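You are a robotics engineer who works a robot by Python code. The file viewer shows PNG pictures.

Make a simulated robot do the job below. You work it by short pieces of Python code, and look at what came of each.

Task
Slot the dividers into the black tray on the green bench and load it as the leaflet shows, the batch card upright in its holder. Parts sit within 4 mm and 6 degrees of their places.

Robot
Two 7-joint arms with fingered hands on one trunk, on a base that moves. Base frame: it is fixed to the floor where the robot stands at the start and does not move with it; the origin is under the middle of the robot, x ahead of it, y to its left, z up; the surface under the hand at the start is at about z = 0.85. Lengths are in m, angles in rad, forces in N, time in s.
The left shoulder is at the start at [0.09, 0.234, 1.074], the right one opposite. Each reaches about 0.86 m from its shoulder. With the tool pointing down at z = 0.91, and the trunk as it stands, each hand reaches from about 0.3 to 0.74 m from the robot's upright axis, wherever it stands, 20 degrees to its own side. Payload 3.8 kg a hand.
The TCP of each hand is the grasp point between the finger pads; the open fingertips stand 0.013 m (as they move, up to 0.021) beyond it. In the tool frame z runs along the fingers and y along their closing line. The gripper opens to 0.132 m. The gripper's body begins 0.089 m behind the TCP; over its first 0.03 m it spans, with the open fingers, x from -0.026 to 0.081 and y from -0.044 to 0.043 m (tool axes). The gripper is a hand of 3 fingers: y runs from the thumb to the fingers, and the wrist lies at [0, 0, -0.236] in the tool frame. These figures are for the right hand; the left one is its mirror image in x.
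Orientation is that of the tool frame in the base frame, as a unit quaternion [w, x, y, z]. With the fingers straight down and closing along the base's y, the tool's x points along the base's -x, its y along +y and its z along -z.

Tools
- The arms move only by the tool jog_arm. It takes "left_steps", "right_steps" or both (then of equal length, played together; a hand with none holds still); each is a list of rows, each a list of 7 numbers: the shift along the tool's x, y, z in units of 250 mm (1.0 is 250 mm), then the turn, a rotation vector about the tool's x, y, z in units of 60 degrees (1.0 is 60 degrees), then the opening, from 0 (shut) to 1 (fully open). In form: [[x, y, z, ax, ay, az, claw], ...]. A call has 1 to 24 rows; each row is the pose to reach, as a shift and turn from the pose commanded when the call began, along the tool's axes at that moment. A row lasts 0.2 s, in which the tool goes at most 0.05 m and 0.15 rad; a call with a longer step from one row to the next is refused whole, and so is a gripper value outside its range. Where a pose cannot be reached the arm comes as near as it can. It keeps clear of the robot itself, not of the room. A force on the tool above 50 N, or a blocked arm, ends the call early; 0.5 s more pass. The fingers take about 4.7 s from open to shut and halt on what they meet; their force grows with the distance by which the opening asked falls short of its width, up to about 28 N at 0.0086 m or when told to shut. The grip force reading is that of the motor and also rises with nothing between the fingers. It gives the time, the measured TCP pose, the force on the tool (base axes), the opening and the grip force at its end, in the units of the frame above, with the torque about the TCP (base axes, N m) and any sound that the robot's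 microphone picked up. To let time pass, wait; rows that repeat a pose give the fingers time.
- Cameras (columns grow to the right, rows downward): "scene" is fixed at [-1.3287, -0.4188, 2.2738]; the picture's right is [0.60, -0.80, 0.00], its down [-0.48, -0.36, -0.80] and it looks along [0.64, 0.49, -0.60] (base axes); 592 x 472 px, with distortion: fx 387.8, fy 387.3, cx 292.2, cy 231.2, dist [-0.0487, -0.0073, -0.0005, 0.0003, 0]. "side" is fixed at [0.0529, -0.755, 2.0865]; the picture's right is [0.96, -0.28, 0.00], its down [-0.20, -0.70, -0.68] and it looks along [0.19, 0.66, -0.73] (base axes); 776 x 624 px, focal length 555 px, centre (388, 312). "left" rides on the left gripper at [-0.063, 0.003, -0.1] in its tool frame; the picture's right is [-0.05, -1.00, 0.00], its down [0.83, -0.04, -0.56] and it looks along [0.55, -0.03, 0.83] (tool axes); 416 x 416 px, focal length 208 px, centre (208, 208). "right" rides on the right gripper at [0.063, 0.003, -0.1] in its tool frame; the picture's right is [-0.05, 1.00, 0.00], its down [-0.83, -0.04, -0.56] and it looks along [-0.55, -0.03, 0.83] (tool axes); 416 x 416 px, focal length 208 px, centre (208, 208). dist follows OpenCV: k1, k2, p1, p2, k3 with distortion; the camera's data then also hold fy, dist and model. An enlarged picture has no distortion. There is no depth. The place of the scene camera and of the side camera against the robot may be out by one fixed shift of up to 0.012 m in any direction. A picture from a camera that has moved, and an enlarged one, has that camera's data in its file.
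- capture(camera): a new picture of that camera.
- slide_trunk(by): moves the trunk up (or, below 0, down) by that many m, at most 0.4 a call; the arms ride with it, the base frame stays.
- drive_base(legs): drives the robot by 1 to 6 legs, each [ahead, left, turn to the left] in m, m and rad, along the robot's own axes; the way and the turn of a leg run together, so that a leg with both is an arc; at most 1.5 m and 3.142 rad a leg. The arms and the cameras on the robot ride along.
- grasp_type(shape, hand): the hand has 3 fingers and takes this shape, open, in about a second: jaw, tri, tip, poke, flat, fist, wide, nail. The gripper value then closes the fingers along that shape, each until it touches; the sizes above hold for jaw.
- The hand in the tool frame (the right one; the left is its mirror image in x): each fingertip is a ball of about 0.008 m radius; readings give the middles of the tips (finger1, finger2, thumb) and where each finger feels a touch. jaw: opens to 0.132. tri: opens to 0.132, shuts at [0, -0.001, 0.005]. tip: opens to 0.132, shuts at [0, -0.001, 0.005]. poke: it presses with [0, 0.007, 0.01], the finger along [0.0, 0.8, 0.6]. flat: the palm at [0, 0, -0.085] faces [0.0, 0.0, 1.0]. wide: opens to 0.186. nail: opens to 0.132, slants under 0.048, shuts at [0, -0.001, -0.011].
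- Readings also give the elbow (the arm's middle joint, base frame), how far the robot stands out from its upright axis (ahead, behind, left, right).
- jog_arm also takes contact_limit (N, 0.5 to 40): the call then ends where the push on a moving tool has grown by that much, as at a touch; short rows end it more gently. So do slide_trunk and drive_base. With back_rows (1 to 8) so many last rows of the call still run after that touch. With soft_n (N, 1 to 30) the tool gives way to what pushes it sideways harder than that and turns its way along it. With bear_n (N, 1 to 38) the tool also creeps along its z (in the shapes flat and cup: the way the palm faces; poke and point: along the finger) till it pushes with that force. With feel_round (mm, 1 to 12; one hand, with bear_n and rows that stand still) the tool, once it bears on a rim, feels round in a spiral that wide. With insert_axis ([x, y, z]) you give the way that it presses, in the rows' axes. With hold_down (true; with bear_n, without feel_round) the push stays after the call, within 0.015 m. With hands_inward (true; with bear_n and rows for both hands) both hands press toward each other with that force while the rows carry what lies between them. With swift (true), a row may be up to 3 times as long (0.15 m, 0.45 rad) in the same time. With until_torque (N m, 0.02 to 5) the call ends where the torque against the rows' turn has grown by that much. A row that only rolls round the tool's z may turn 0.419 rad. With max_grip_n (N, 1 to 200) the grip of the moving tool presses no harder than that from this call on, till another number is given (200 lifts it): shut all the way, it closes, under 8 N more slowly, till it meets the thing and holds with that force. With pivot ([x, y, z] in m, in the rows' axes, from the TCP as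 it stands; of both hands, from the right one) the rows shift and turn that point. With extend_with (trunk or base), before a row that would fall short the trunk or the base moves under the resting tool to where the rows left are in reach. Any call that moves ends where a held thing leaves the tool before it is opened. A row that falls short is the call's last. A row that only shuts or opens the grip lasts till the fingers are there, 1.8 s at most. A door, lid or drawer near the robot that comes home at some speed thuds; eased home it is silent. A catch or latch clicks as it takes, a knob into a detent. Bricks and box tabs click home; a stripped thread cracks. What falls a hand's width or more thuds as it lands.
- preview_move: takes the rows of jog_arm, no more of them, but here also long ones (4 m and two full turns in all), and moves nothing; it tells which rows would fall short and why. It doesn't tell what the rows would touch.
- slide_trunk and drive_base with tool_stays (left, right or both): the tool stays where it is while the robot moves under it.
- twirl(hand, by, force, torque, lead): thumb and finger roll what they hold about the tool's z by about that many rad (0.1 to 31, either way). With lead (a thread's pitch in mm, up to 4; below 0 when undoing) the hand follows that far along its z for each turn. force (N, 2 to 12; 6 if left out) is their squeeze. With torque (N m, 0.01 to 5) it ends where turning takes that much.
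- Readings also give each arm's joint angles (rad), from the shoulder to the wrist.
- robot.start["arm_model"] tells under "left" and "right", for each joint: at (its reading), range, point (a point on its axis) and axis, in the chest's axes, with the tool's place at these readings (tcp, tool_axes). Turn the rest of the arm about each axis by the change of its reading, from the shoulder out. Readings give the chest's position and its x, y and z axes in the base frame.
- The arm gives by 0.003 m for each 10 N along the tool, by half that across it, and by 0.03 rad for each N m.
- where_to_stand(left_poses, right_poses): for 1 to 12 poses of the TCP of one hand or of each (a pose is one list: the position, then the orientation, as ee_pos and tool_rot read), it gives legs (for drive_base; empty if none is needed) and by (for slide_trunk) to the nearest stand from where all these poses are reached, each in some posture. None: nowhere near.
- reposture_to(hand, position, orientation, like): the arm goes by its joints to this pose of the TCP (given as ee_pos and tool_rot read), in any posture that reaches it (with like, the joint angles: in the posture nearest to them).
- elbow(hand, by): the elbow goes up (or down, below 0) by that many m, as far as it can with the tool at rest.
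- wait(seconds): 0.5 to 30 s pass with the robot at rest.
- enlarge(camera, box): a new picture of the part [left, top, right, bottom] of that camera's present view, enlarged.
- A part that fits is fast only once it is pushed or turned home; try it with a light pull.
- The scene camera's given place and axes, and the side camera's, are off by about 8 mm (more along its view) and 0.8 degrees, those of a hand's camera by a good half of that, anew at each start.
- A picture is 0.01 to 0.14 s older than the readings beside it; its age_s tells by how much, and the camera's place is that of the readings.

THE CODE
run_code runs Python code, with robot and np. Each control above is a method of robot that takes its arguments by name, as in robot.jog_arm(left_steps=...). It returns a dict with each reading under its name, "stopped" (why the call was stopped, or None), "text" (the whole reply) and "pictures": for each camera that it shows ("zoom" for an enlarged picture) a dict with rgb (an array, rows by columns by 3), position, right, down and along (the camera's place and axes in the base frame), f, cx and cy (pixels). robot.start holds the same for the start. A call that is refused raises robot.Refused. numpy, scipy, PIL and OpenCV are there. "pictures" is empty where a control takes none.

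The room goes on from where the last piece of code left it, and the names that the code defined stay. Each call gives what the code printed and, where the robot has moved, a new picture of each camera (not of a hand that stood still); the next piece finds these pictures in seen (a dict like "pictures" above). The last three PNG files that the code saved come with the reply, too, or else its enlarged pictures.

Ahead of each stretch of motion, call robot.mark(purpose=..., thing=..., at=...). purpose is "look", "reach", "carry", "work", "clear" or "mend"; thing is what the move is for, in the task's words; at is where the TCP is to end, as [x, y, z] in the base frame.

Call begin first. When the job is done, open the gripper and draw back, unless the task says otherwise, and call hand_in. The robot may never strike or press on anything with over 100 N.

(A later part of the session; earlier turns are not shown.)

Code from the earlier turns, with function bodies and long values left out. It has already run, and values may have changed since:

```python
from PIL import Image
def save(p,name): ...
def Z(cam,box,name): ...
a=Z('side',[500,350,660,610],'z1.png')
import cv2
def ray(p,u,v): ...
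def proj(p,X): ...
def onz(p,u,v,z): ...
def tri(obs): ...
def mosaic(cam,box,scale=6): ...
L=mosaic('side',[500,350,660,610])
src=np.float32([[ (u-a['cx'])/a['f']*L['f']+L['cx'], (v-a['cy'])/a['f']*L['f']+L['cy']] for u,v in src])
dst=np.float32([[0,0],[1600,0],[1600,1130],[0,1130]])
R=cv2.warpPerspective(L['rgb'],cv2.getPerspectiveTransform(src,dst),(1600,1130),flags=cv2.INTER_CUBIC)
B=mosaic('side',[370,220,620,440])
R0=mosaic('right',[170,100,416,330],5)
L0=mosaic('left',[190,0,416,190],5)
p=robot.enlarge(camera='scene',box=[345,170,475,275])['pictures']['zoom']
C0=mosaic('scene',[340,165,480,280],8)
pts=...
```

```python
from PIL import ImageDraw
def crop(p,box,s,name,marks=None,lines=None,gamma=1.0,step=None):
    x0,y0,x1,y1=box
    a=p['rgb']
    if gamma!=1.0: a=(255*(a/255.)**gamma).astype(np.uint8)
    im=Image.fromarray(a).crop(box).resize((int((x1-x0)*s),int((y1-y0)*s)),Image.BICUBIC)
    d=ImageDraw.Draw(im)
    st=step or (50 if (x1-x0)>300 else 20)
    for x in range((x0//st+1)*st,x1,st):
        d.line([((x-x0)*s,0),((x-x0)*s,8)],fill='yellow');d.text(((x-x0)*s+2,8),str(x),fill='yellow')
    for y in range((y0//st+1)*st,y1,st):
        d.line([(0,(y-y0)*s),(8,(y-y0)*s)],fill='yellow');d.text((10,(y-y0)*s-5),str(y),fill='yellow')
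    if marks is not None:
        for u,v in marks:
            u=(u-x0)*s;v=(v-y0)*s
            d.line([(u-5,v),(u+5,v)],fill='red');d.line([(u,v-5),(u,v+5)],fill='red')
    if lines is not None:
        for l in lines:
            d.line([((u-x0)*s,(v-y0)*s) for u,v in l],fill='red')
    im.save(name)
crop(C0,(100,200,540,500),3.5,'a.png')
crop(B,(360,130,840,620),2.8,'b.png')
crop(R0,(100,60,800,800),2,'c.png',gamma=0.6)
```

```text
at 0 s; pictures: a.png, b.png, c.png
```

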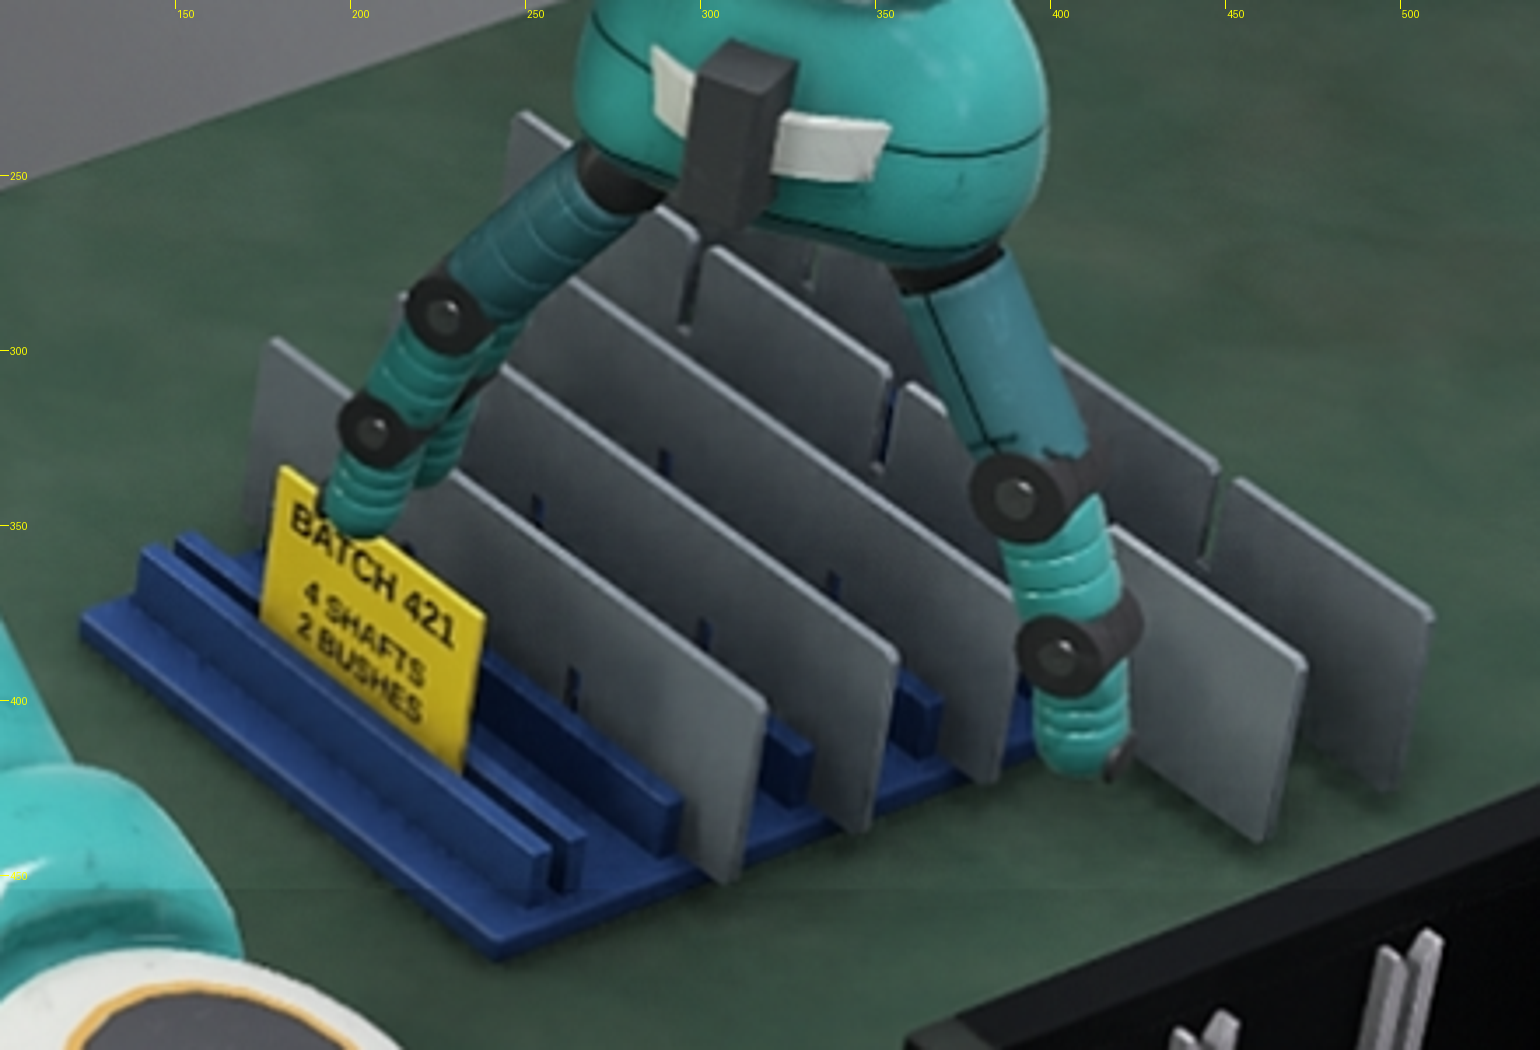

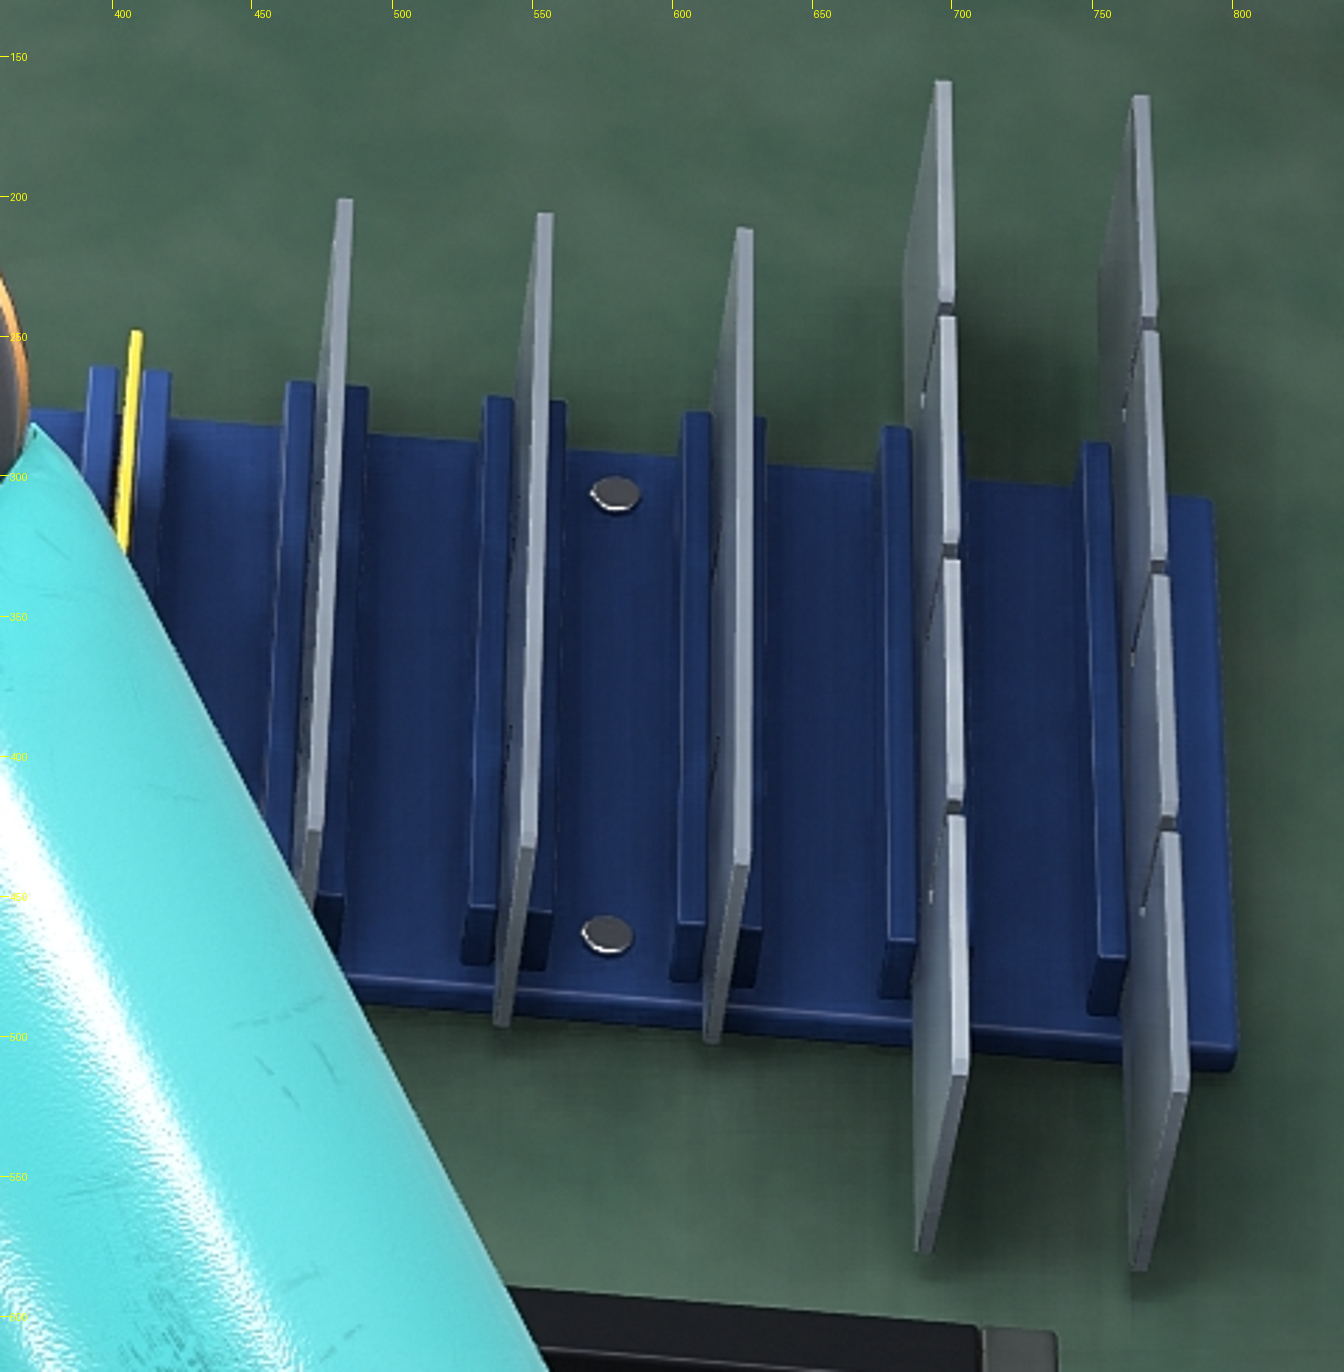

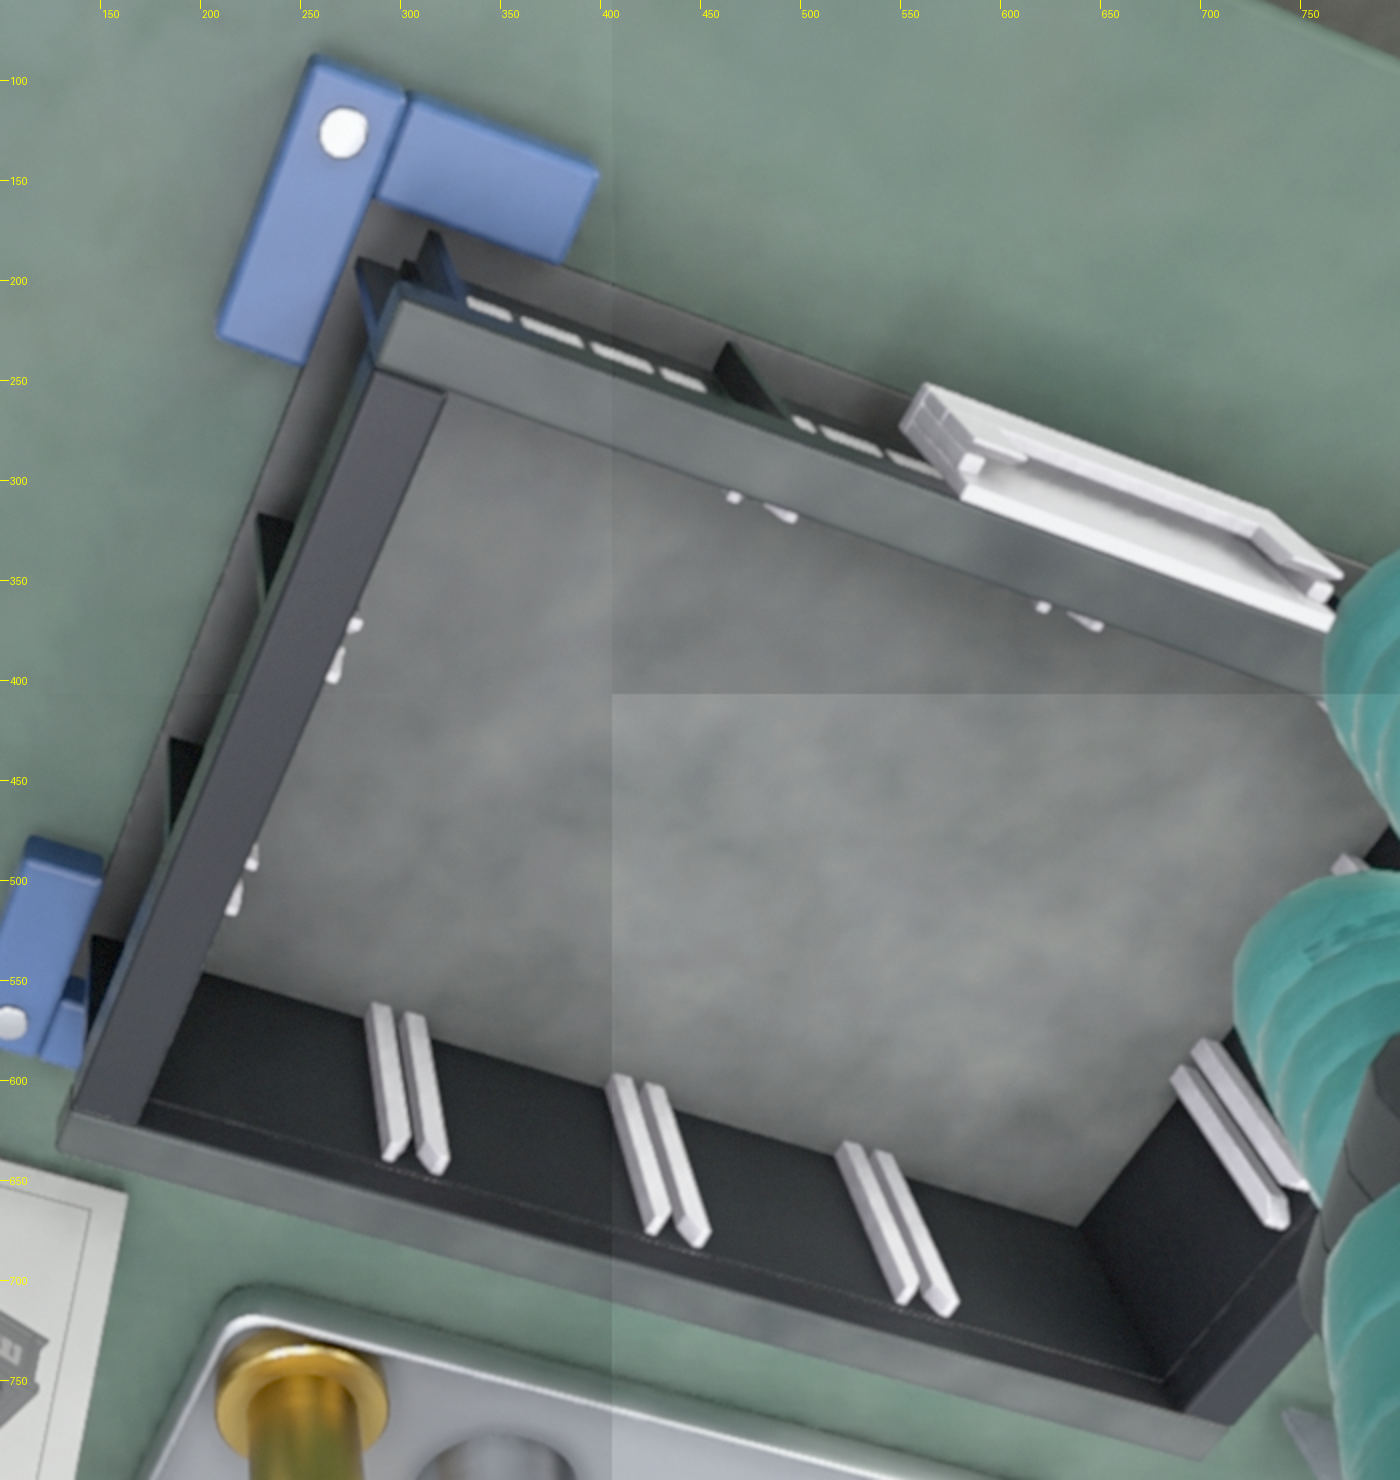

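```python
from scipy.spatial.transform import Rotation as Rot
from scipy.optimize import least_squares
def Rq(q): return Rot.from_quat([q[1],q[2],q[3],q[0]]).as_matrix()
def qR(R):
    q=Rot.from_matrix(R).as_quat(); return [float(q[3]),float(q[0]),float(q[1]),float(q[2])]
def Rz(a): return np.array([[np.cos(a),-np.sin(a),0],[np.sin(a),np.cos(a),0],[0,0,1]])
PR={}  # name:(value,sigma)
for cam,sp,sr in [('side',0.010,0.010),('scene',0.010,0.010),('left',0.003,0.006),('right',0.003,0.006)]:
    for i in range(3): PR[f'{cam}_p{i}']=(0,sp*(1.4 if i==2 else 1)); PR[f'{cam}_r{i}']=(0,sr)
PR.update(tx=(0.475,1),ty=(0.063,1),th=(-0.384,1),zr=(0.94,1),A=(0.15,.02),Bw=(0.1,.02),ai=(0.137,.02),bi=(0.087,.02),zf=(0.87,1),zs=(0.875,1),su=(0.108,1),sv=(0.158,1),
 pv=(0.068,1),pu=(0.029,1),zrib=(0.925,1),rs=(0.005,.005),rd=(0.005,0.005),
 rx=(0.65,1),ry=(0.38,1),rth=(-0.35,1),zt=(0.925,1),zb=(0.87,1),Ll=(0.135,1),Ls=(0.085,1),zc=(0.93,1),Lc=(0.035,1),zbr=(0.945,1),zst=(0.945,1))
for n,u in [('c',-0.1),('s1',-0.06),('s2',-0.02),('s3',0.02),('l1',0.06),('l2',0.1)]:
    PR[n+'_u']=(u,0.01);PR[n+'_v']=(0,0.003)
for n,xy in dict(b1=(0.648,-0.054),b2=(0.7945,-0.019),t1=(0.697,0.0025),t2=(0.7586,0.1035),t3=(0.829,0.053),t4=(0.76,-0.1)).items():
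    PR[n+'_x']=(xy[0],1);PR[n+'_y']=(xy[1],1)
P={k:v[0] for k,v in PR.items()}
def cor(p,Q=None):
    Q=Q or P; c=p['cam']
    M=np.stack([p['right'],p['down'],p['along']],1)
    pos=p['position']+M@np.array([Q[f'{c}_p{i}'] for i in range(3)])
    M2=M@Rot.from_rotvec([Q[f'{c}_r{i}'] for i in range(3)]).as_matrix()
    if 'id' in p:
        n=p['id']
        if f'{n}_p0' in Q:
            pos=pos+np.array([Q[f'{n}_p{i}'] for i in range(3)])
            M2=Rot.from_rotvec([Q[f'{n}_r{i}'] for i in range(3)]).as_matrix()@M2
    q=dict(p);q.update(position=pos,right=M2[:,0],down=M2[:,1],along=M2[:,2]);return q
def reg(p,cam,n=None,sp=0.0004,sr=0.001):
    p['cam']=cam
    if n:
        p['id']=n
        for i in range(3):
            PR[f'{n}_p{i}']=(0,sp);PR[f'{n}_r{i}']=(0,sr)
            P.setdefault(f'{n}_p{i}',0);P.setdefault(f'{n}_r{i}',0)
reg(B,'side');reg(C0,'scene');reg(R0,'right','R0');reg(L0,'left','L0')
def env(Q):
    E=dict(Q); E['np']=np
    E['T']=lambda u,v,z: np.array([Q['tx'],Q['ty'],0])+Rz(Q['th'])@np.array([u,v,z])
    E['K']=lambda u,v,z: np.array([Q['rx'],Q['ry'],0])+Rz(Q['rth'])@np.array([u,v,z])
    E['W']=lambda x,y,z: np.array([x,y,z])
    return E
def X(e): return eval(e,env(P))
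OBS=[]
def ob(p,e,u,v,s=1.5): OBS.append((p,e,compile(e,'e','eval'),u,v,s))
def obc(p,box,sc,lst,s=1.5):
    for e,u,v in lst: ob(p,e,box[0]+u/sc,box[1]+v/sc,s)
obc(R0,(100,60),2,[('T(-su,-sv,zs)',343,132),('T(su,-sv,zs)',9,1022),('T(-Bw,-A,zr)',400,296),('T(Bw,-A,zr)',57,1150),('T(Bw,A,zr)',1202,1460),
 ('T(-bi,-ai,zr)',447,394),('T(bi,-ai,zr)',137,1126),('T(bi,ai,zr)',1182,1412),('T(bi,ai,zf)',1079,1226),
 ('T(bi-rd,-pv,zf)',397,1009),('T(bi-rd,0,zf)',639,1080),('T(bi-rd,pv,zf)',869,1148),
 ('T(bi-rd/2,-pv,zrib)',415,1160),('T(bi-rd/2,0,zrib)',678,1233),('T(bi-rd/2,pv,zrib)',926,1303),
 ('T(pu,ai-rd,zf)',1188,1057),
 ('T(-bi+rd*.7,-pv,zrib)',763,508),('T(-bi+rd*.7,0,zrib)',1070,617),('T(-pu,-ai+rd*.7,zrib)',344,651),('T(pu,-ai+rd*.7,zrib)',242,886)])
ob(R0,'T(-su,sv,zs)',949,381,3)
for e,u,v in [('T(-su,-sv,zs)',1060,803),('T(-su,sv,zs)',147,245),('T(-Bw,A,zr)',241,186),('T(-bi,ai,zr)',344,146),('T(-bi+rd*.6,pv,zrib)',610,319),('T(-bi+rd*.6,0,zrib)',843,476),('T(-bi+rd*.6,-pv,zrib)',1046,613)]: ob(L0,e,u,v,2)
for e,u,v in [('T(-su,-sv,zs)',229,1198),('T(su,sv,zs)',745,672),('T(-Bw,-A,zr)',264,1101),('T(Bw,A,zr)',738,605),('T(bi,ai,zf)',692,723),('T(-bi,-ai,zr)',298,1076),
  ('W(b1_x,b1_y,zbr)',1016,953),('W(b2_x,b2_y,zbr)',1271,809),('W(t1_x,t1_y,zst)',1056,824),('W(t2_x,t2_y,zst)',1068,615),('W(t3_x,t3_y,zst)',1260,667)]: ob(B,e,u,v)
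for e,u,v in [('W(b1_x,b1_y,zbr)',257,855),('W(b2_x,b2_y,zbr)',329,1015),('W(t1_x,t1_y,zst)',365,914),('W(t2_x,t2_y,zst)',553,978),('W(t3_x,t3_y,zst)',449,1049),('W(t4_x,t4_y,zst)',192,1004)]: ob(R0,e,u,v)
for e,u,v in [('T(-su,sv,zs)',324,556),('T(su,-sv,zs)',874,701),('T(Bw,-A,zr)',869,634),('T(Bw,A,zr)',556,420),('T(-Bw,A,zr)',358,497),('W(b1_x,b1_y,zbr)',866,496),('W(t1_x,t1_y,zst)',812,436),('W(t4_x,t4_y,zst)',978,433)]: ob(C0,e,u,v)
obc(C0,(100,200),3.5,[('K(c_u,c_v+Lc,zc)',283,466),('K(c_u,c_v-Lc,zc)',485,616),('K(s1_u,s1_v+Ls,zt)',274,339),('K(s1_u,s1_v-Ls,zt)',763,706),('K(s2_u,s2_v-Ls,zt)',894,656),('K(s1_u,s1_v-Ls,zb)',729,884),('K(s2_u,s2_v-Ls,zb)',861,833),('K(s3_u,s3_v-Ls,zb)',989,785),
 ('K(l1_u,l1_v+Ll,zt)',522,112),('K(l1_u,l1_v-Ll,zt)',1303,665),('K(l2_u,l2_v-Ll,zt)',1431,612),('K(l1_u,l1_v-Ll,zb)',1263,843),('K(l2_u,l2_v-Ll,zb)',1390,793),('K(l1_u,l1_v,zt)',897,377),('K(l1_u,l1_v+pv,zt)',705,241),('K(l2_u,l2_v-pv,zt)',1226,473)],1)
obc(B,(360,130),2.8,[('K(c_u,c_v+Lc,zc)',137,331),('K(s1_u,s1_v+Ls,zt)',345,199),('K(s2_u,s2_v+Ls,zt)',545,213),('K(s3_u,s3_v+Ls,zt)',745,228),('K(s1_u,s1_v-Ls,zt)',315,828),('K(s2_u,s2_v-Ls,zt)',528,847),('K(s3_u,s3_v-Ls,zt)',742,865),
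 ('K(s2_u,s2_v-Ls,zb)',501,1026),('K(s3_u,s3_v-Ls,zb)',711,1044),('K(l1_u,l1_v+Ll,zt)',943,81),('K(l2_u,l2_v+Ll,zt)',1141,96),('K(l1_u,l1_v-Ll,zt)',961,1074),('K(l2_u,l2_v-Ll,zt)',1181,1092),('K(l1_u,l1_v-Ll,zb)',924,1252),('K(l2_u,l2_v-Ll,zb)',1139,1270),
 ('K(l1_u,l1_v,zt)',951,552),('K(l2_u,l2_v,zt)',1160,568),('K(l1_u,l1_v+pv,zt)',947,310),('K(l1_u,l1_v-pv,zt)',955,807),('K(l2_u,l2_v+pv,zt)',1150,324),('K(l2_u,l2_v-pv,zt)',1170,824)],1)
st=robot.start
def tipsW(st,h): return np.array(st[h+'_ee_pos'])+np.array(st[h+'_fingertips'])@Rq(st[h+'_tool_rot']).T
tl=tipsW(st,'left');tr=tipsW(st,'right')
def Wt(x): return 'W(%f,%f,%f)'%tuple(x)
ob(C0,Wt(tl[2]),409.5,410,2.5);ob(C0,Wt(tl[1]),204.5,341,2.5);ob(C0,Wt(tr[2]),907,510,2.5);ob(C0,Wt(tr[0]),657,430,2.5)
ob(B,Wt(tr[2]),286,968,4);ob(B,Wt(tl[1]),55,246,3);ob(B,Wt(tr[0]),129,650,3)
def solve(verbose=True,thr=3):
    keys=list(PR.keys())
    for k in keys: P.setdefault(k,PR[k][0])
    x0=np.array([P[k] for k in keys]);m=np.array([PR[k][0] for k in keys]);s=np.array([PR[k][1] for k in keys])
    def res(x):
        Q=dict(zip(keys,x));E=env(Q);cs={};r=[]
        for p,e,c,u,v,sg in OBS:
            if p is None:
                r+= [(eval(c,E)-u)/sg,0];continue
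            if id(p) not in cs: cs[id(p)]=cor(p,Q)
            r+=list((proj(cs[id(p)],eval(c,E))-[u,v])/sg)
        return np.concatenate([r,(x-m)/s])
    o=least_squares(res,x0,x_scale=0.001,loss='soft_l1',f_scale=2,diff_step=None)
    P.update(zip(keys,o.x))
    global SD
    SD=dict(zip(keys,np.sqrt(np.diag(np.linalg.inv(o.jac.T@o.jac)))))
    r=res(o.x)
    print('rms',np.sqrt(np.mean(r[:2*len(OBS)]**2)))
    for i,(p,e,c,u,v,sg) in enumerate(OBS):
        if np.abs(r[2*i:2*i+2]).max()>thr: print('  big',i,p and p.get('id',p['cam']),e,r[2*i:2*i+2]*sg)
    if verbose: print('; '.join(f'{k}={P[k]:.4f}({SD[k]*1000:.1f})' for k in keys if PR[k][1]>0.0015))
solve()
```

```text
rms 0.5054320925214553
side_p0=0.0033(3.6); side_r0=-0.0032(2.6); side_p1=0.0068(3.6); side_r1=0.0023(2.7); side_p2=-0.0058(5.3); side_r2=-0.0021(2.7); scene_p0=-0.0027(6.7); scene_r0=-0.0143(2.3); scene_p1=-0.0002(5.5); scene_r1=0.0053(3.0); scene_p2=-0.0095(6.6); scene_r2=-0.0029(2.5); left_p0=-0.0059(2.0); left_r0=-0.0013(4.6); left_p1=0.0004(1.9); left_r1=-0.0017(3.6); left_p2=0.0026(1.6); left_r2=-0.0079(4.0); right_p0=-0.0007(1.5); right_r0=0.0006(2.7); right_p1=-0.0030(1.5); right_r1=-0.0025(3.0); right_p2=-0.0048(1.8); right_r2=-0.0034(2.8); tx=0.4824(1.5); ty=0.0601(1.3); th=-0.3878(2.9); zr=0.9204(1.8); A=0.1500(0.6); Bw=0.1004(0.5); ai=0.1354(0.6); bi=0.0874(0.5); zf=0.8510(2.0); zs=0.8619(2.0); su=0.1121(0.5); sv=0.1615(0.7); pv=0.0676(0.3); pu=0.0289(0.5); zrib=0.9081(1.8); rs=0.0050(5.0); rd=0.0052(0.4); rx=0.6464(4.5); ry=0.3822(2.9); rth=-0.3889(2.8); zt=0.9032(2.1); zb=0.8556(2.2); Ll=0.1338(0.6); Ls=0.0860(0.4); zc=0.9108(2.2); Lc=0.0352(0.6); zbr=0.9266(2.2); zst=0.9291(2.2); c_u=-0.0955(4.2); c_v=-0.0002(1.5); s1_u=-0.0572(4.2); s1_v=0.0001(1.3); s2_u=-0.0191(4.2); s2_v=0.0003(1.3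); s3_u=0.0190(4.2); s3_v=0.0000(1.3); l1_u=0.0573(4.2); l1_v=-0.0001(1.3); l2_u=0.0956(4.2); l2_v=-0.0001(1.3); b1_x=0.6637(2.2); b1_y=-0.0613(1.6); b2_x=0.8086(2.8); b2_y=-0.0207(1.9); t1_x=0.7111(2.4); t1_y=-0.0038(1.6); t2_x=0.7737(2.6); t2_y=0.1064(1.9); t3_x=0.8439(2.9); t3_y=0.0532(2.0); t4_x=0.7900(3.1); t4_y=-0.1014(1.9)
at 0 s; pictures: none, as the robot has not moved
```

```python
def Rdown(yaw_y):
    y=np.array([np.cos(yaw_y),np.sin(yaw_y),0]);z=np.array([0,0,-1.]);return np.stack([np.cross(y,z),y,z],1)
def pose(p,R): return [float(x) for x in p]+qR(R)
th=P['th']
RL=Rdown(th+np.pi);RS=Rdown(th+np.pi/2)
lp=[pose(X('K(l2_u,0,0.897)'),RL),pose(X('K(l2_u,0,1.0)'),RL),pose(X('K(c_u,0,0.9)'),RL),pose(X('T(pu,0,0.89)'),RL),pose(X('T(-pu,0,1.0)'),RL),pose(X('T(0,-pv,0.89)'),RS),pose(X('T(0,pv,1.0)'),RS),pose(X('T(-0.106,0,0.93)'),RL)]
print(robot.where_to_stand(left_poses=lp)['text'])
for yy in [0,np.pi/4,np.pi/2,3*np.pi/4,np.pi]:
    RR=Rdown(th+yy)
    rp=[pose(X(f'W({n}_x,{n}_y,{z})'),RR) for n in ['b2','t3','t4'] for z in [0.92,1.02]]+[pose(X('T(-0.058,-0.1,0.92)'),RR),pose(X('T(-0.058,0.1,1.02)'),RR)]
    print(yy,robot.where_to_stand(right_poses=rp)['text'])
Bc,Rc,Lc_,Cc=cor(B),cor(R0),cor(L0),cor(C0)
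def toT(x): return Rz(-P['th'])@(np.asarray(x)-[P['tx'],P['ty'],0])
rs=dict(robot.start['pictures']['right']);reg(rs,'right')
x,e=tri([(Bc,1408,831),(cor(rs),177.5,367.5)]);print('leaf TL',x,toT(x),e)
x,e=tri([(Bc,873,1176),(Rc,163,657)]);print('leaf BL',x,toT(x),e)
print('edge',toT(onz(Lc_,0,545,0.846)),toT(onz(Lc_,740,925,0.846)),'robot',toT([0,0,0]))
for n in ['b1','b2','t1','t2','t3','t4']: print(n,toT(X(f'W({n}_x,{n}_y,0)')))
print(toT(X('K(0,0,0)')))
p=Z('side',[150,280,450,620],'a.png');p=Z('scene',[310,230,480,420],'b.png')
```

```text
legs: [[0.075, 0.15, 0.0], [0.0, 0.0, -0.524]]
by: 0.0
0 legs: None
by: None
0.7853981633974483 legs: None
by: None
1.5707963267948966 legs: None
by: None
2.356194490192345 legs: None
by: None
3.141592653589793 legs: None
by: None
leaf TL [ 0.7325 -0.1621  1.1111] [ 0.3156 -0.1111  1.1111] [array([ 0.4, -0.8]), array([-0.1, -0.1])]
leaf BL [ 0.5895 -0.1071  0.8526] [ 0.1624 -0.1142  0.8526] [array([-0.1,  0.4]), array([0.1, 0.2])]
edge [-0.1908  0.168   0.846 ] [-0.1907 -0.1168  0.846 ] robot [-0.4238 -0.238   0.    ]
b1 [ 0.2137 -0.0438  0.    ]
b2 [0.3325 0.0486 0.    ]
t1 [0.2359 0.0273 0.    ]
t2 [0.2522 0.153  0.    ]
t3 [0.3373 0.1304 0.    ]
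t4 [ 0.3459 -0.0331  0.    ]
[0.0301 0.3602 0.    ]
at 0 s; pictures: scene, side, a.png, b.png
```

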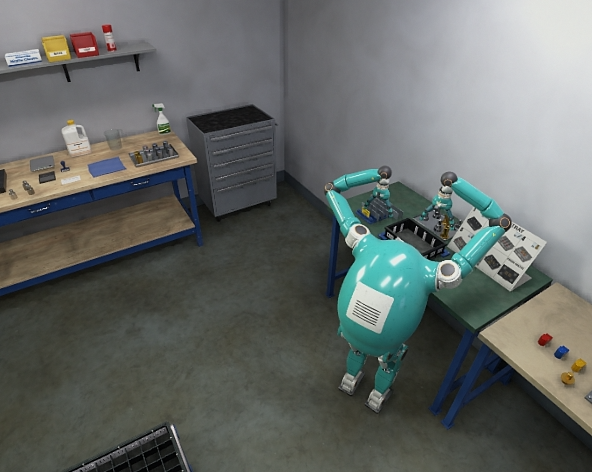

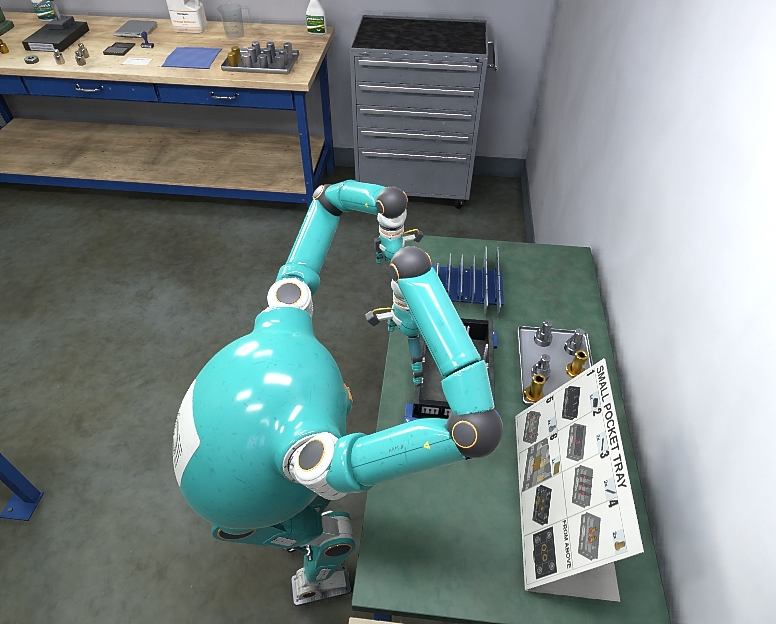

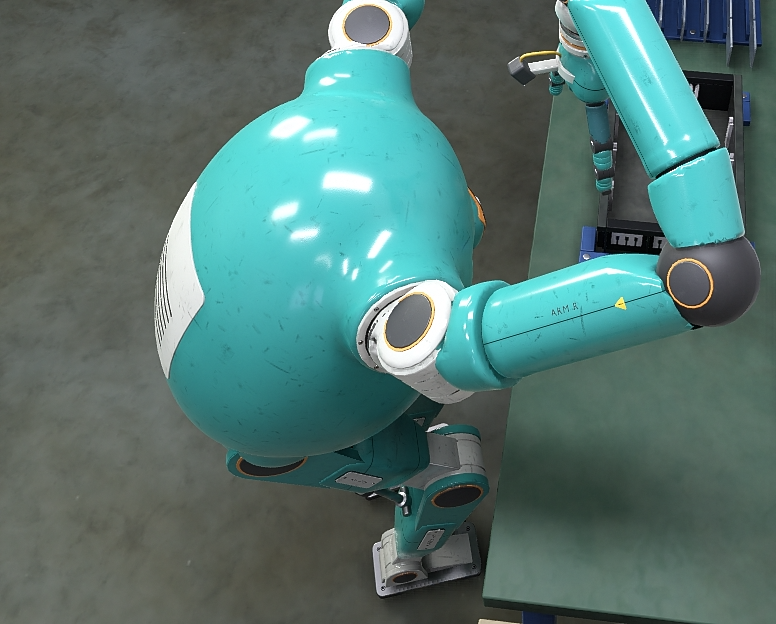

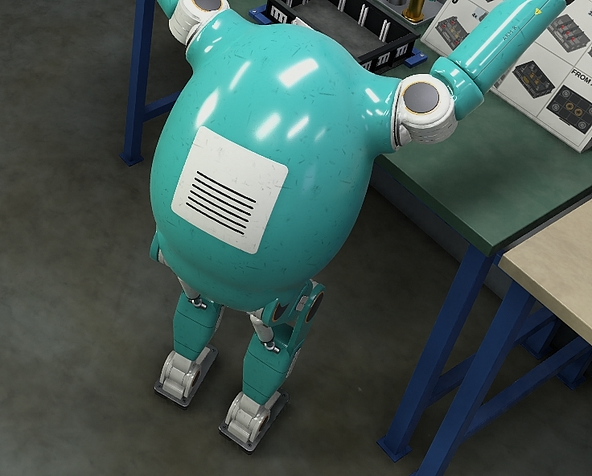

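```python
for yy in [np.pi/2,3*np.pi/4,np.pi]:
    RR=Rdown(th+yy)
    rp=[pose(X(f'W({n}_x,{n}_y,{z})'),RR) for n in ['t3','t4'] for z in [0.92,1.0]]+[pose(X('T(-0.058,-0.1,0.92)'),RR),pose(X('T(-0.058,0.1,1.0)'),RR)]
    print(yy,robot.where_to_stand(left_poses=rp)['text'])
    print('  all',robot.where_to_stand(left_poses=rp+lp[:2]+lp[4:])['text'])
AM=robot.start['arm_model']
def fk(h,q):
    m=AM[h];R=np.eye(3);t=np.zeros(3);pts=[]
    for i in range(7):
        a=np.array(m['axis'][i]);p=np.array(m['point'][i])
        pts.append(R@p+t)
        Ri=Rot.from_rotvec(a/np.linalg.norm(a)*(q[i]-m['at'][i])).as_matrix()
        t=t+R@(p-Ri@p);R=R@Ri
    return R@np.array(m['tcp'])+t,R@np.array(m['tool_axes']).T,np.array(pts)
Cp=np.array(st['chest position']);CR=np.array(st['chest axes']).T
p,R_,pp=fk('left',st['left_joint angles']);print(Cp+CR@p,CR@R_,pp@CR.T+Cp)
q=np.array(st['left_joint angles'])
for e in [0.035,0.3,0.5,0.8,1.2]:
    q[3]=e;p,R_,pp=fk('left',q);print(e,np.linalg.norm(pp[5]-pp[1]))
```

```text
1.5707963267948966 legs: [[0.075, 0.075, 0.0], [0.0, 0.0, -1.047]]
by: -0.1
  all legs: [[0.225, 0.45, 0.0], [0.0, 0.0, -1.571]]
by: 0.0
2.356194490192345 legs: [[0.075, 0.075, 0.0], [0.0, 0.0, -1.047]]
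by: -0.1
  all legs: [[0.225, 0.45, 0.0], [0.0, 0.0, -1.571]]
by: 0.0
3.141592653589793 legs: [[0.3, 0.45, 0.0], [0.0, 0.0, -1.571]]
by: 0.1
  all legs: [[0.225, 0.45, 0.0], [0.0, 0.0, -1.571]]
by: 0.0
[0.3584 0.2552 1.0788] [[-1.     -0.0017 -0.0008]
 [-0.0016  1.     -0.0002]
 [ 0.0008 -0.0003 -1.    ]] [[0.0614 0.174  1.0569]
 [0.0906 0.2341 1.0742]
 [0.1342 0.3171 1.098 ]
 [0.2532 0.4962 1.1725]
 [0.3008 0.4291 1.2289]
 [0.3585 0.2553 1.3151]
 [0.3585 0.2553 1.2601]]
0.035 0.6209203533001009
0.3 0.621866153677656
0.5 0.6153665275023553
0.8 0.5941449011002078
1.2 0.5452594734864185
at 0 s; pictures: scene, side
```

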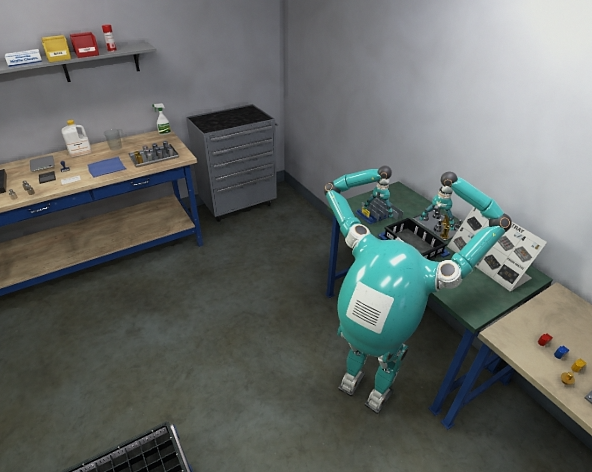

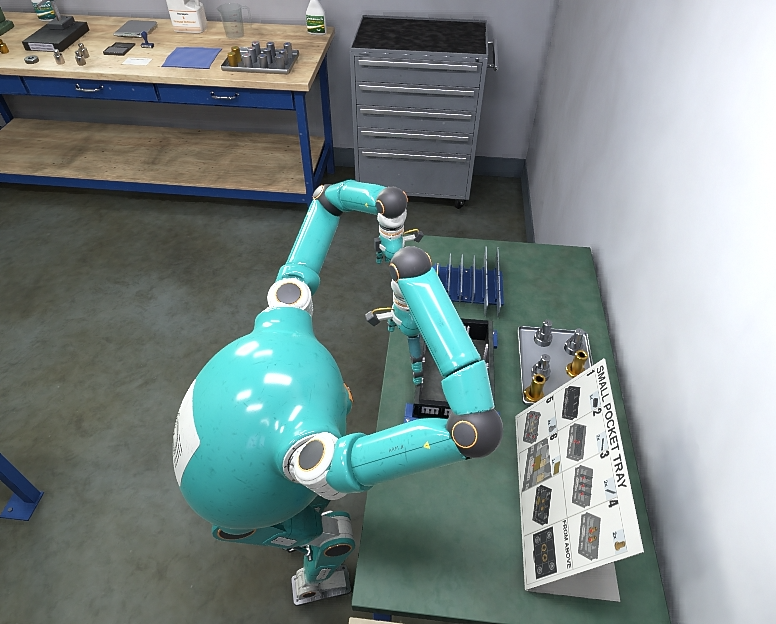

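```python
lo,hi=np.array(AM['left']['range']).T
Cp0=Cp-[0.0021,0.0023,0]
def ik(pT,yaw,stand,q0=None,dz=0):
    u,v,h=stand
    pr=Rz(-h)@(np.array(pT)-[u,v,0]);Rr=Rdown(yaw-h)
    pc=CR.T@(pr-Cp0-[0,0,dz]);Rc_=CR.T@Rr
    mid=(lo+hi)/2;half=(hi-lo)/2
    def f(q):
        p,R,_=fk('left',q)
        return np.concatenate([(p-pc)*1000,Rot.from_matrix(R@Rc_.T).as_rotvec()*300,0.5*((q-mid)/half)**4])
    o=least_squares(f,np.clip(q0 if q0 is not None else st['left_joint angles'],lo+1e-3,hi-1e-3),bounds=(lo,hi),max_nfev=60)
    _,_,pp=fk('left',o.x);el=Rz(h)@(CR@pp[3]+Cp0)+[u,v,0]
    return o.x,np.linalg.norm(o.fun[:6]),el
d=np.radians
A_=(-0.50,-0.04,d(-25));B_=(-0.405,-0.09,d(-25))
for nm,stand,L_ in [('A',A_,[((0.126,0.36,0.895),180),((0.126,0.36,0.99),180),((-0.027,0.36,0.895),180),((-0.066,0.36,0.9),180),((-0.066,0.36,1.0),180),((-0.029,0,0.89),180),((-0.029,0,0.99),180),((0,0.068,0.89),90),((0,-0.068,0.99),90),((-0.106,0,0.93),180),((-0.106,0,0.99),180),
  ((0.214,-0.044,0.92),135),((0.214,-0.044,1.02),135),((0.236,0.027,1.02),135),((0.252,0.153,1.02),135),((-0.058,0.1,0.92),135),((-0.058,0.1,1.02),135),((-0.058,-0.1,0.92),135)]),
  ('B',B_,[((0.346,-0.033,0.92),135),((0.346,-0.033,1.02),135),((0.337,0.13,1.02),135),((0,-0.034,0.92),135),((0,-0.034,1.02),135),((0.058,0.1,0.92),135)])]:
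    for pT,yw in L_:
        q,e,el=ik(pT,d(yw),stand);print(nm,pT,yw,np.round(q,2),round(e,2),np.round(el,2))
```

```text
A (0.126, 0.36, 0.895) 180 [ 1.18  2.05 -0.99  1.43 -1.13  1.37  0.21] 0.0 [-0.17  0.4   1.18]
A (0.126, 0.36, 0.99) 180 [ 1.12  2.06 -0.68  1.3  -1.16  1.66  0.2 ] 0.0 [-0.17  0.39  1.19]
A (-0.027, 0.36, 0.895) 180 [ 1.67  2.49 -1.5   2.04 -1.2   1.29  0.33] 0.0 [-0.31  0.43  1.2 ]
A (-0.066, 0.36, 0.9) 180 [ 1.84  2.57 -1.57  2.12 -1.27  1.41  0.38] 11.1 [-0.34  0.44  1.18]
A (-0.066, 0.36, 1.0) 180 [ 2.12  2.57 -1.36  2.03 -1.22  1.86  0.42] 0.01 [-0.34  0.45  1.14]
A (-0.029, 0, 0.89) 180 [ 2.09  1.54 -1.46  2.23 -1.34  1.44  1.58] 0.0 [-0.06  0.3   1.16]
A (-0.029, 0, 0.99) 180 [ 2.33  1.55 -1.43  2.12 -1.13  1.64  1.53] 0.0 [-0.07  0.29  1.19]
A (0, 0.068, 0.89) 90 [ 1.53  1.7  -0.88  2.2  -1.36  1.56 -0.21] 0.01 [-0.09  0.35  1.12]
A (0, -0.068, 0.99) 90 [ 2.37  1.32 -1.51  1.91 -1.15  1.6  -0.05] 0.0 [-0.04  0.23  1.21]
A (-0.106, 0, 0.93) 180 [ 2.16  1.54 -1.32  2.44 -1.2   1.51  1.82] 0.0 [-0.06  0.3   1.17]
A (-0.106, 0, 0.99) 180 [ 2.31  1.55 -1.28  2.35 -1.03  1.63  1.78] 0.0 [-0.07  0.29  1.19]
A (0.214, -0.044, 0.92) 135 [ 2.03  1.07 -1.34  1.02 -1.44  1.67  0.07] 0.0 [-0.    0.16  1.12]
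A (0.214, -0.044, 1.02) 135 [ 2.23  1.01 -1.36  0.82 -1.42  1.84 -0.02] 0.01 [-0.01  0.13  1.17]
A (0.236, 0.027, 1.02) 135 [ 2.2   1.11 -1.35  0.78 -1.46  1.86 -0.17] 0.01 [-0.01  0.17  1.17]
A (0.252, 0.153, 1.02) 135 [ 2.31  1.29 -1.73  0.71 -1.26  1.77 -0.45] 0.01 [-0.03  0.22  1.19]
A (-0.058, 0.1, 0.92) 135 [ 0.84  1.9  -0.09  2.35 -1.19  1.54  0.6 ] 0.0 [-0.14  0.39  1.16]
A (-0.058, 0.1, 1.02) 135 [ 2.03  1.88 -0.99  2.25 -1.01  1.8   0.61] 0.0 [-0.13  0.38  1.17]
A (-0.058, -0.1, 0.92) 135 [ 2.26  1.21 -1.5   2.1  -1.26  1.46  1.  ] 0.0 [-0.02  0.2   1.18]
B (0.346, -0.033, 0.92) 135 [ 1.98  1.09 -1.26  0.84 -1.52  1.7  -0.14] 0.02 [0.09 0.12 1.12]
B (0.346, -0.033, 1.02) 135 [ 2.22  1.   -1.37  0.57 -1.49  1.86 -0.28] 0.02 [0.08 0.08 1.17]
B (0.337, 0.13, 1.02) 135 [ 2.13  1.38 -1.31  0.8  -1.5   1.88 -0.43] 0.02 [0.06 0.2  1.16]
B (0, -0.034, 0.92) 135 [ 2.08  1.6  -1.28  2.45 -1.23  1.52  0.97] 0.0 [0.03 0.26 1.16]
B (0, -0.034, 1.02) 135 [ 2.36  1.6  -1.26  2.29 -0.98  1.71  0.92] 0.0 [0.02 0.26 1.2 ]
B (0.058, 0.1, 0.92) 135 [ 1.22  2.17 -0.67  2.31 -1.12  1.34  0.29] 0.0 [-0.1   0.35  1.21]
at 0 s; pictures: none, as the robot has not moved
```

```python
def arc_leg(cur,tgt):
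    dth=tgt[2]-cur[2];dl=(Rz(-cur[2])@np.array([tgt[0]-cur[0],tgt[1]-cur[1],0]))[:2]
    V=np.eye(2) if abs(dth)<1e-6 else np.array([[np.sin(dth),-(1-np.cos(dth))],[1-np.cos(dth),np.sin(dth)]])/dth
    a=np.linalg.solve(V,dl);return [float(a[0]),float(a[1]),float(dth)]
g=X('T(-0.475,-0.045,0)');STAND_A=[g[0],g[1],P['th']+d(-16)]
leg=arc_leg(st['robot x, y, heading'],STAND_A);print(leg,STAND_A)
robot.mark(purpose='reach',thing='long divider',at=[float(x) for x in X('K(l2_u,0,0.893)')])
r=robot.drive_base(legs=[leg]);print(r['text'])
```

```text
[-0.04264748925122458, 0.19627155509558775, -0.6670842754630288] [np.float64(0.025618804108966886), np.float64(0.1980401769736613), np.float64(-0.6670842754630288)]
time_s: 2.7
left_ee_pos: [0.4628, 0.18, 1.0777]
left_tool_rot: [-0.001, 0.323, 0.947, -0.001]
left_contact_force: [0.3, -1.2, 0.9]
left_moment: [0.03, 0.02, 0.04]
left_opening: 0.132
left_finger_force: 0.1
left_shape: jaw
left_fingertips: [[-0.0119, 0.0734, 0.0048], [0.0116, 0.0747, 0.0055], [0.0, -0.0757, 0.0042]]
left_joint angles: [2.068, 1.541, -0.763, 2.098, -0.939, 2.011, -0.319]
left_elbow: [0.5271, 0.436, 1.1698]
right_ee_pos: [0.2097, -0.0441, 1.1831]
right_tool_rot: [0.0, 0.323, 0.946, 0.001]
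right_contact_force: [-0.9, -0.5, 0.1]
right_moment: [0.0, 0.02, 0.02]
right_opening: 0.1317
right_finger_force: 0.0
right_shape: jaw
right_fingertips: [[0.0112, 0.0739, 0.005], [-0.012, 0.0743, 0.0053], [-0.0005, -0.0758, 0.0042]]
right_joint angles: [2.581, 0.963, -0.908, 1.836, 2.4, -2.011, 0.209]
right_elbow: [0.0808, -0.2691, 1.2726]
trunk travel left (down, up): [-0.367, 0.115]
robot x, y, heading: [0.0221, 0.1981, -0.659]
stands out: [0.445, 0.28, 0.567, 0.404]
chest position: [0.0573, 0.1696, 1.0646]
chest axes: [[0.7015, -0.5416, -0.4632], [0.6111, 0.7916, -0.0002], [0.3668, -0.2829, 0.8862]]
at 3 s; pictures: scene, right, left, side
```

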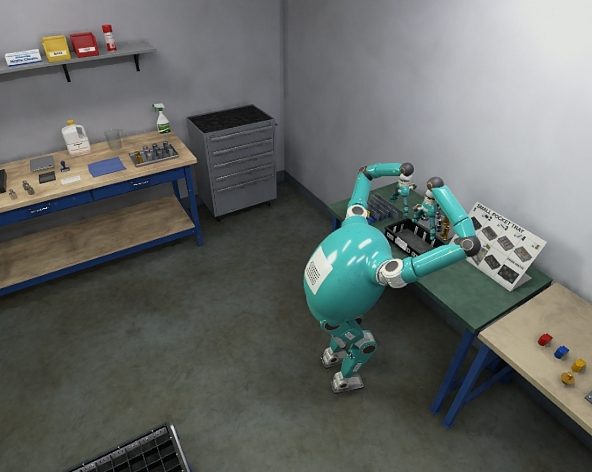

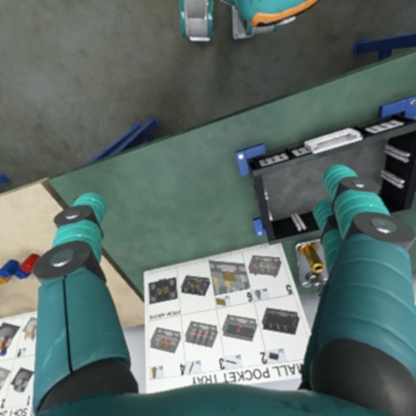

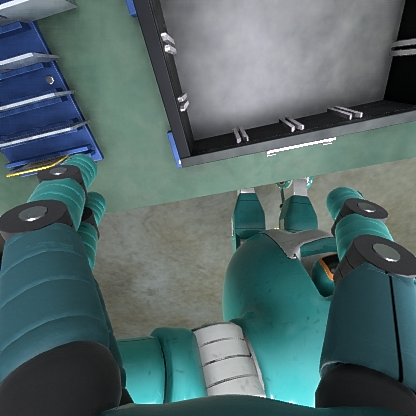

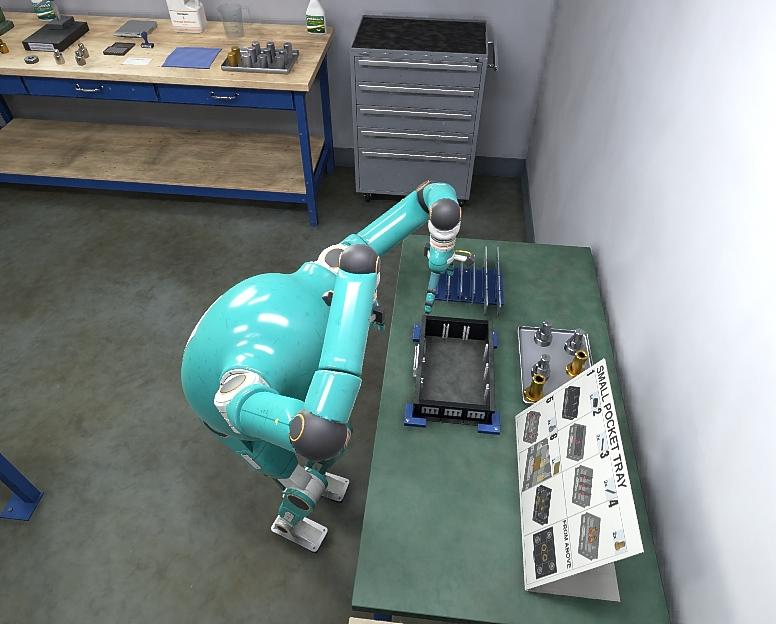

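```python
def mosaic(cam,box,scale=6,n=None):
    base=robot.start['pictures'][cam]; H,W=base['rgb'].shape[:2]
    zs=min(scale,6); w,h=W/zs,H/zs
    out=np.zeros((int((box[3]-box[1])*scale),int((box[2]-box[0])*scale),3),np.uint8)
    big={'f':base['f']*scale,'cx':(base['cx']-box[0])*scale,'cy':(base['cy']-box[1])*scale}
    y=box[1]-1
    while True:
        x=box[0]-1
        while True:
            x0=max(0,min(x,W-w));y0=max(0,min(y,H-h))
            p=robot.enlarge(camera=cam,box=[x0,y0,x0+w,y0+h])['pictures']['zoom']
            s=big['f']/p['f']
            M=np.array([[s,0,big['cx']-s*p['cx']+(s-1)/2],[0,s,big['cy']-s*p['cy']+(s-1)/2]])
            im=cv2.warpAffine(p['rgb'],M,(out.shape[1],out.shape[0]),flags=cv2.INTER_CUBIC,borderMode=cv2.BORDER_REPLICATE)
            m=cv2.warpAffine(np.ones(p['rgb'].shape[:2],np.float32),M,(out.shape[1],out.shape[0]))>0.999
            out[m]=im[m]
            if x0+w>=box[2]-1e-6: break
            x=x0+w-2
        if y0+h>=box[3]-1e-6: break
        y=y0+h-2
    for k in ['position','right','down','along']: big[k]=p[k]
    big['rgb']=out; reg(big,cam,n)
    return big
def model_marks():
    L=[]
    for a in (-1,1):
        for b in (-1,1):
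            L+=[f'T({a}*su,{b}*sv,zs)',f'T({a}*Bw,{b}*A,zr)',f'T({a}*bi,{b}*ai,zr)',f'T({a}*bi,{b}*ai,zf)',f'T({a}*pu,{b}*(ai-rd),zf)',f'T({a}*pu,{b}*(ai-rd),zrib)']
        for b in (-1,0,1): L+=[f'T({a}*(bi-rd),{b}*pv,zf)',f'T({a}*(bi-rd),{b}*pv,zrib)']
        L+=[f'K({n}_u,{n}_v+{a}*Ls,zt)' for n in ['s1','s2','s3']]+[f'K({n}_u,{n}_v+{a}*Ll,zt)' for n in ['l1','l2']]+[f'K(c_u,c_v+{a}*Lc,zc)']
    return np.array([X(e) for e in L])
def show(p,name,box=None,s=1,gamma=1.0,marks=True,extra=None,lines=None):
    box=box or (0,0,p['rgb'].shape[1],p['rgb'].shape[0])
    c=cor(p);M=list(model_marks()) if marks else []
    if extra is not None: M+=list(extra)
    M=[m for m in M if (m-c['position'])@c['along']>0.02]
    crop(p,box,s,name,marks=proj(c,np.array(M)) if M else None,gamma=gamma,lines=[proj(c,np.array(l)) for l in lines] if lines else None)
B1=mosaic('side',[395,235,525,440],6)
L1=mosaic('left',[0,0,416,200],4,'L1')
R1=mosaic('right',[225,90,416,250],6,'R1')
show(B1,'a.png',box=(0,400,780,1230),s=2,gamma=0.7,extra=tipsW(r,'left'));show(L1,'b.png',gamma=0.7);show(R1,'c.png',gamma=0.7)
r1=r
```

```text
at 3 s; pictures: a.png, b.png, c.png
```

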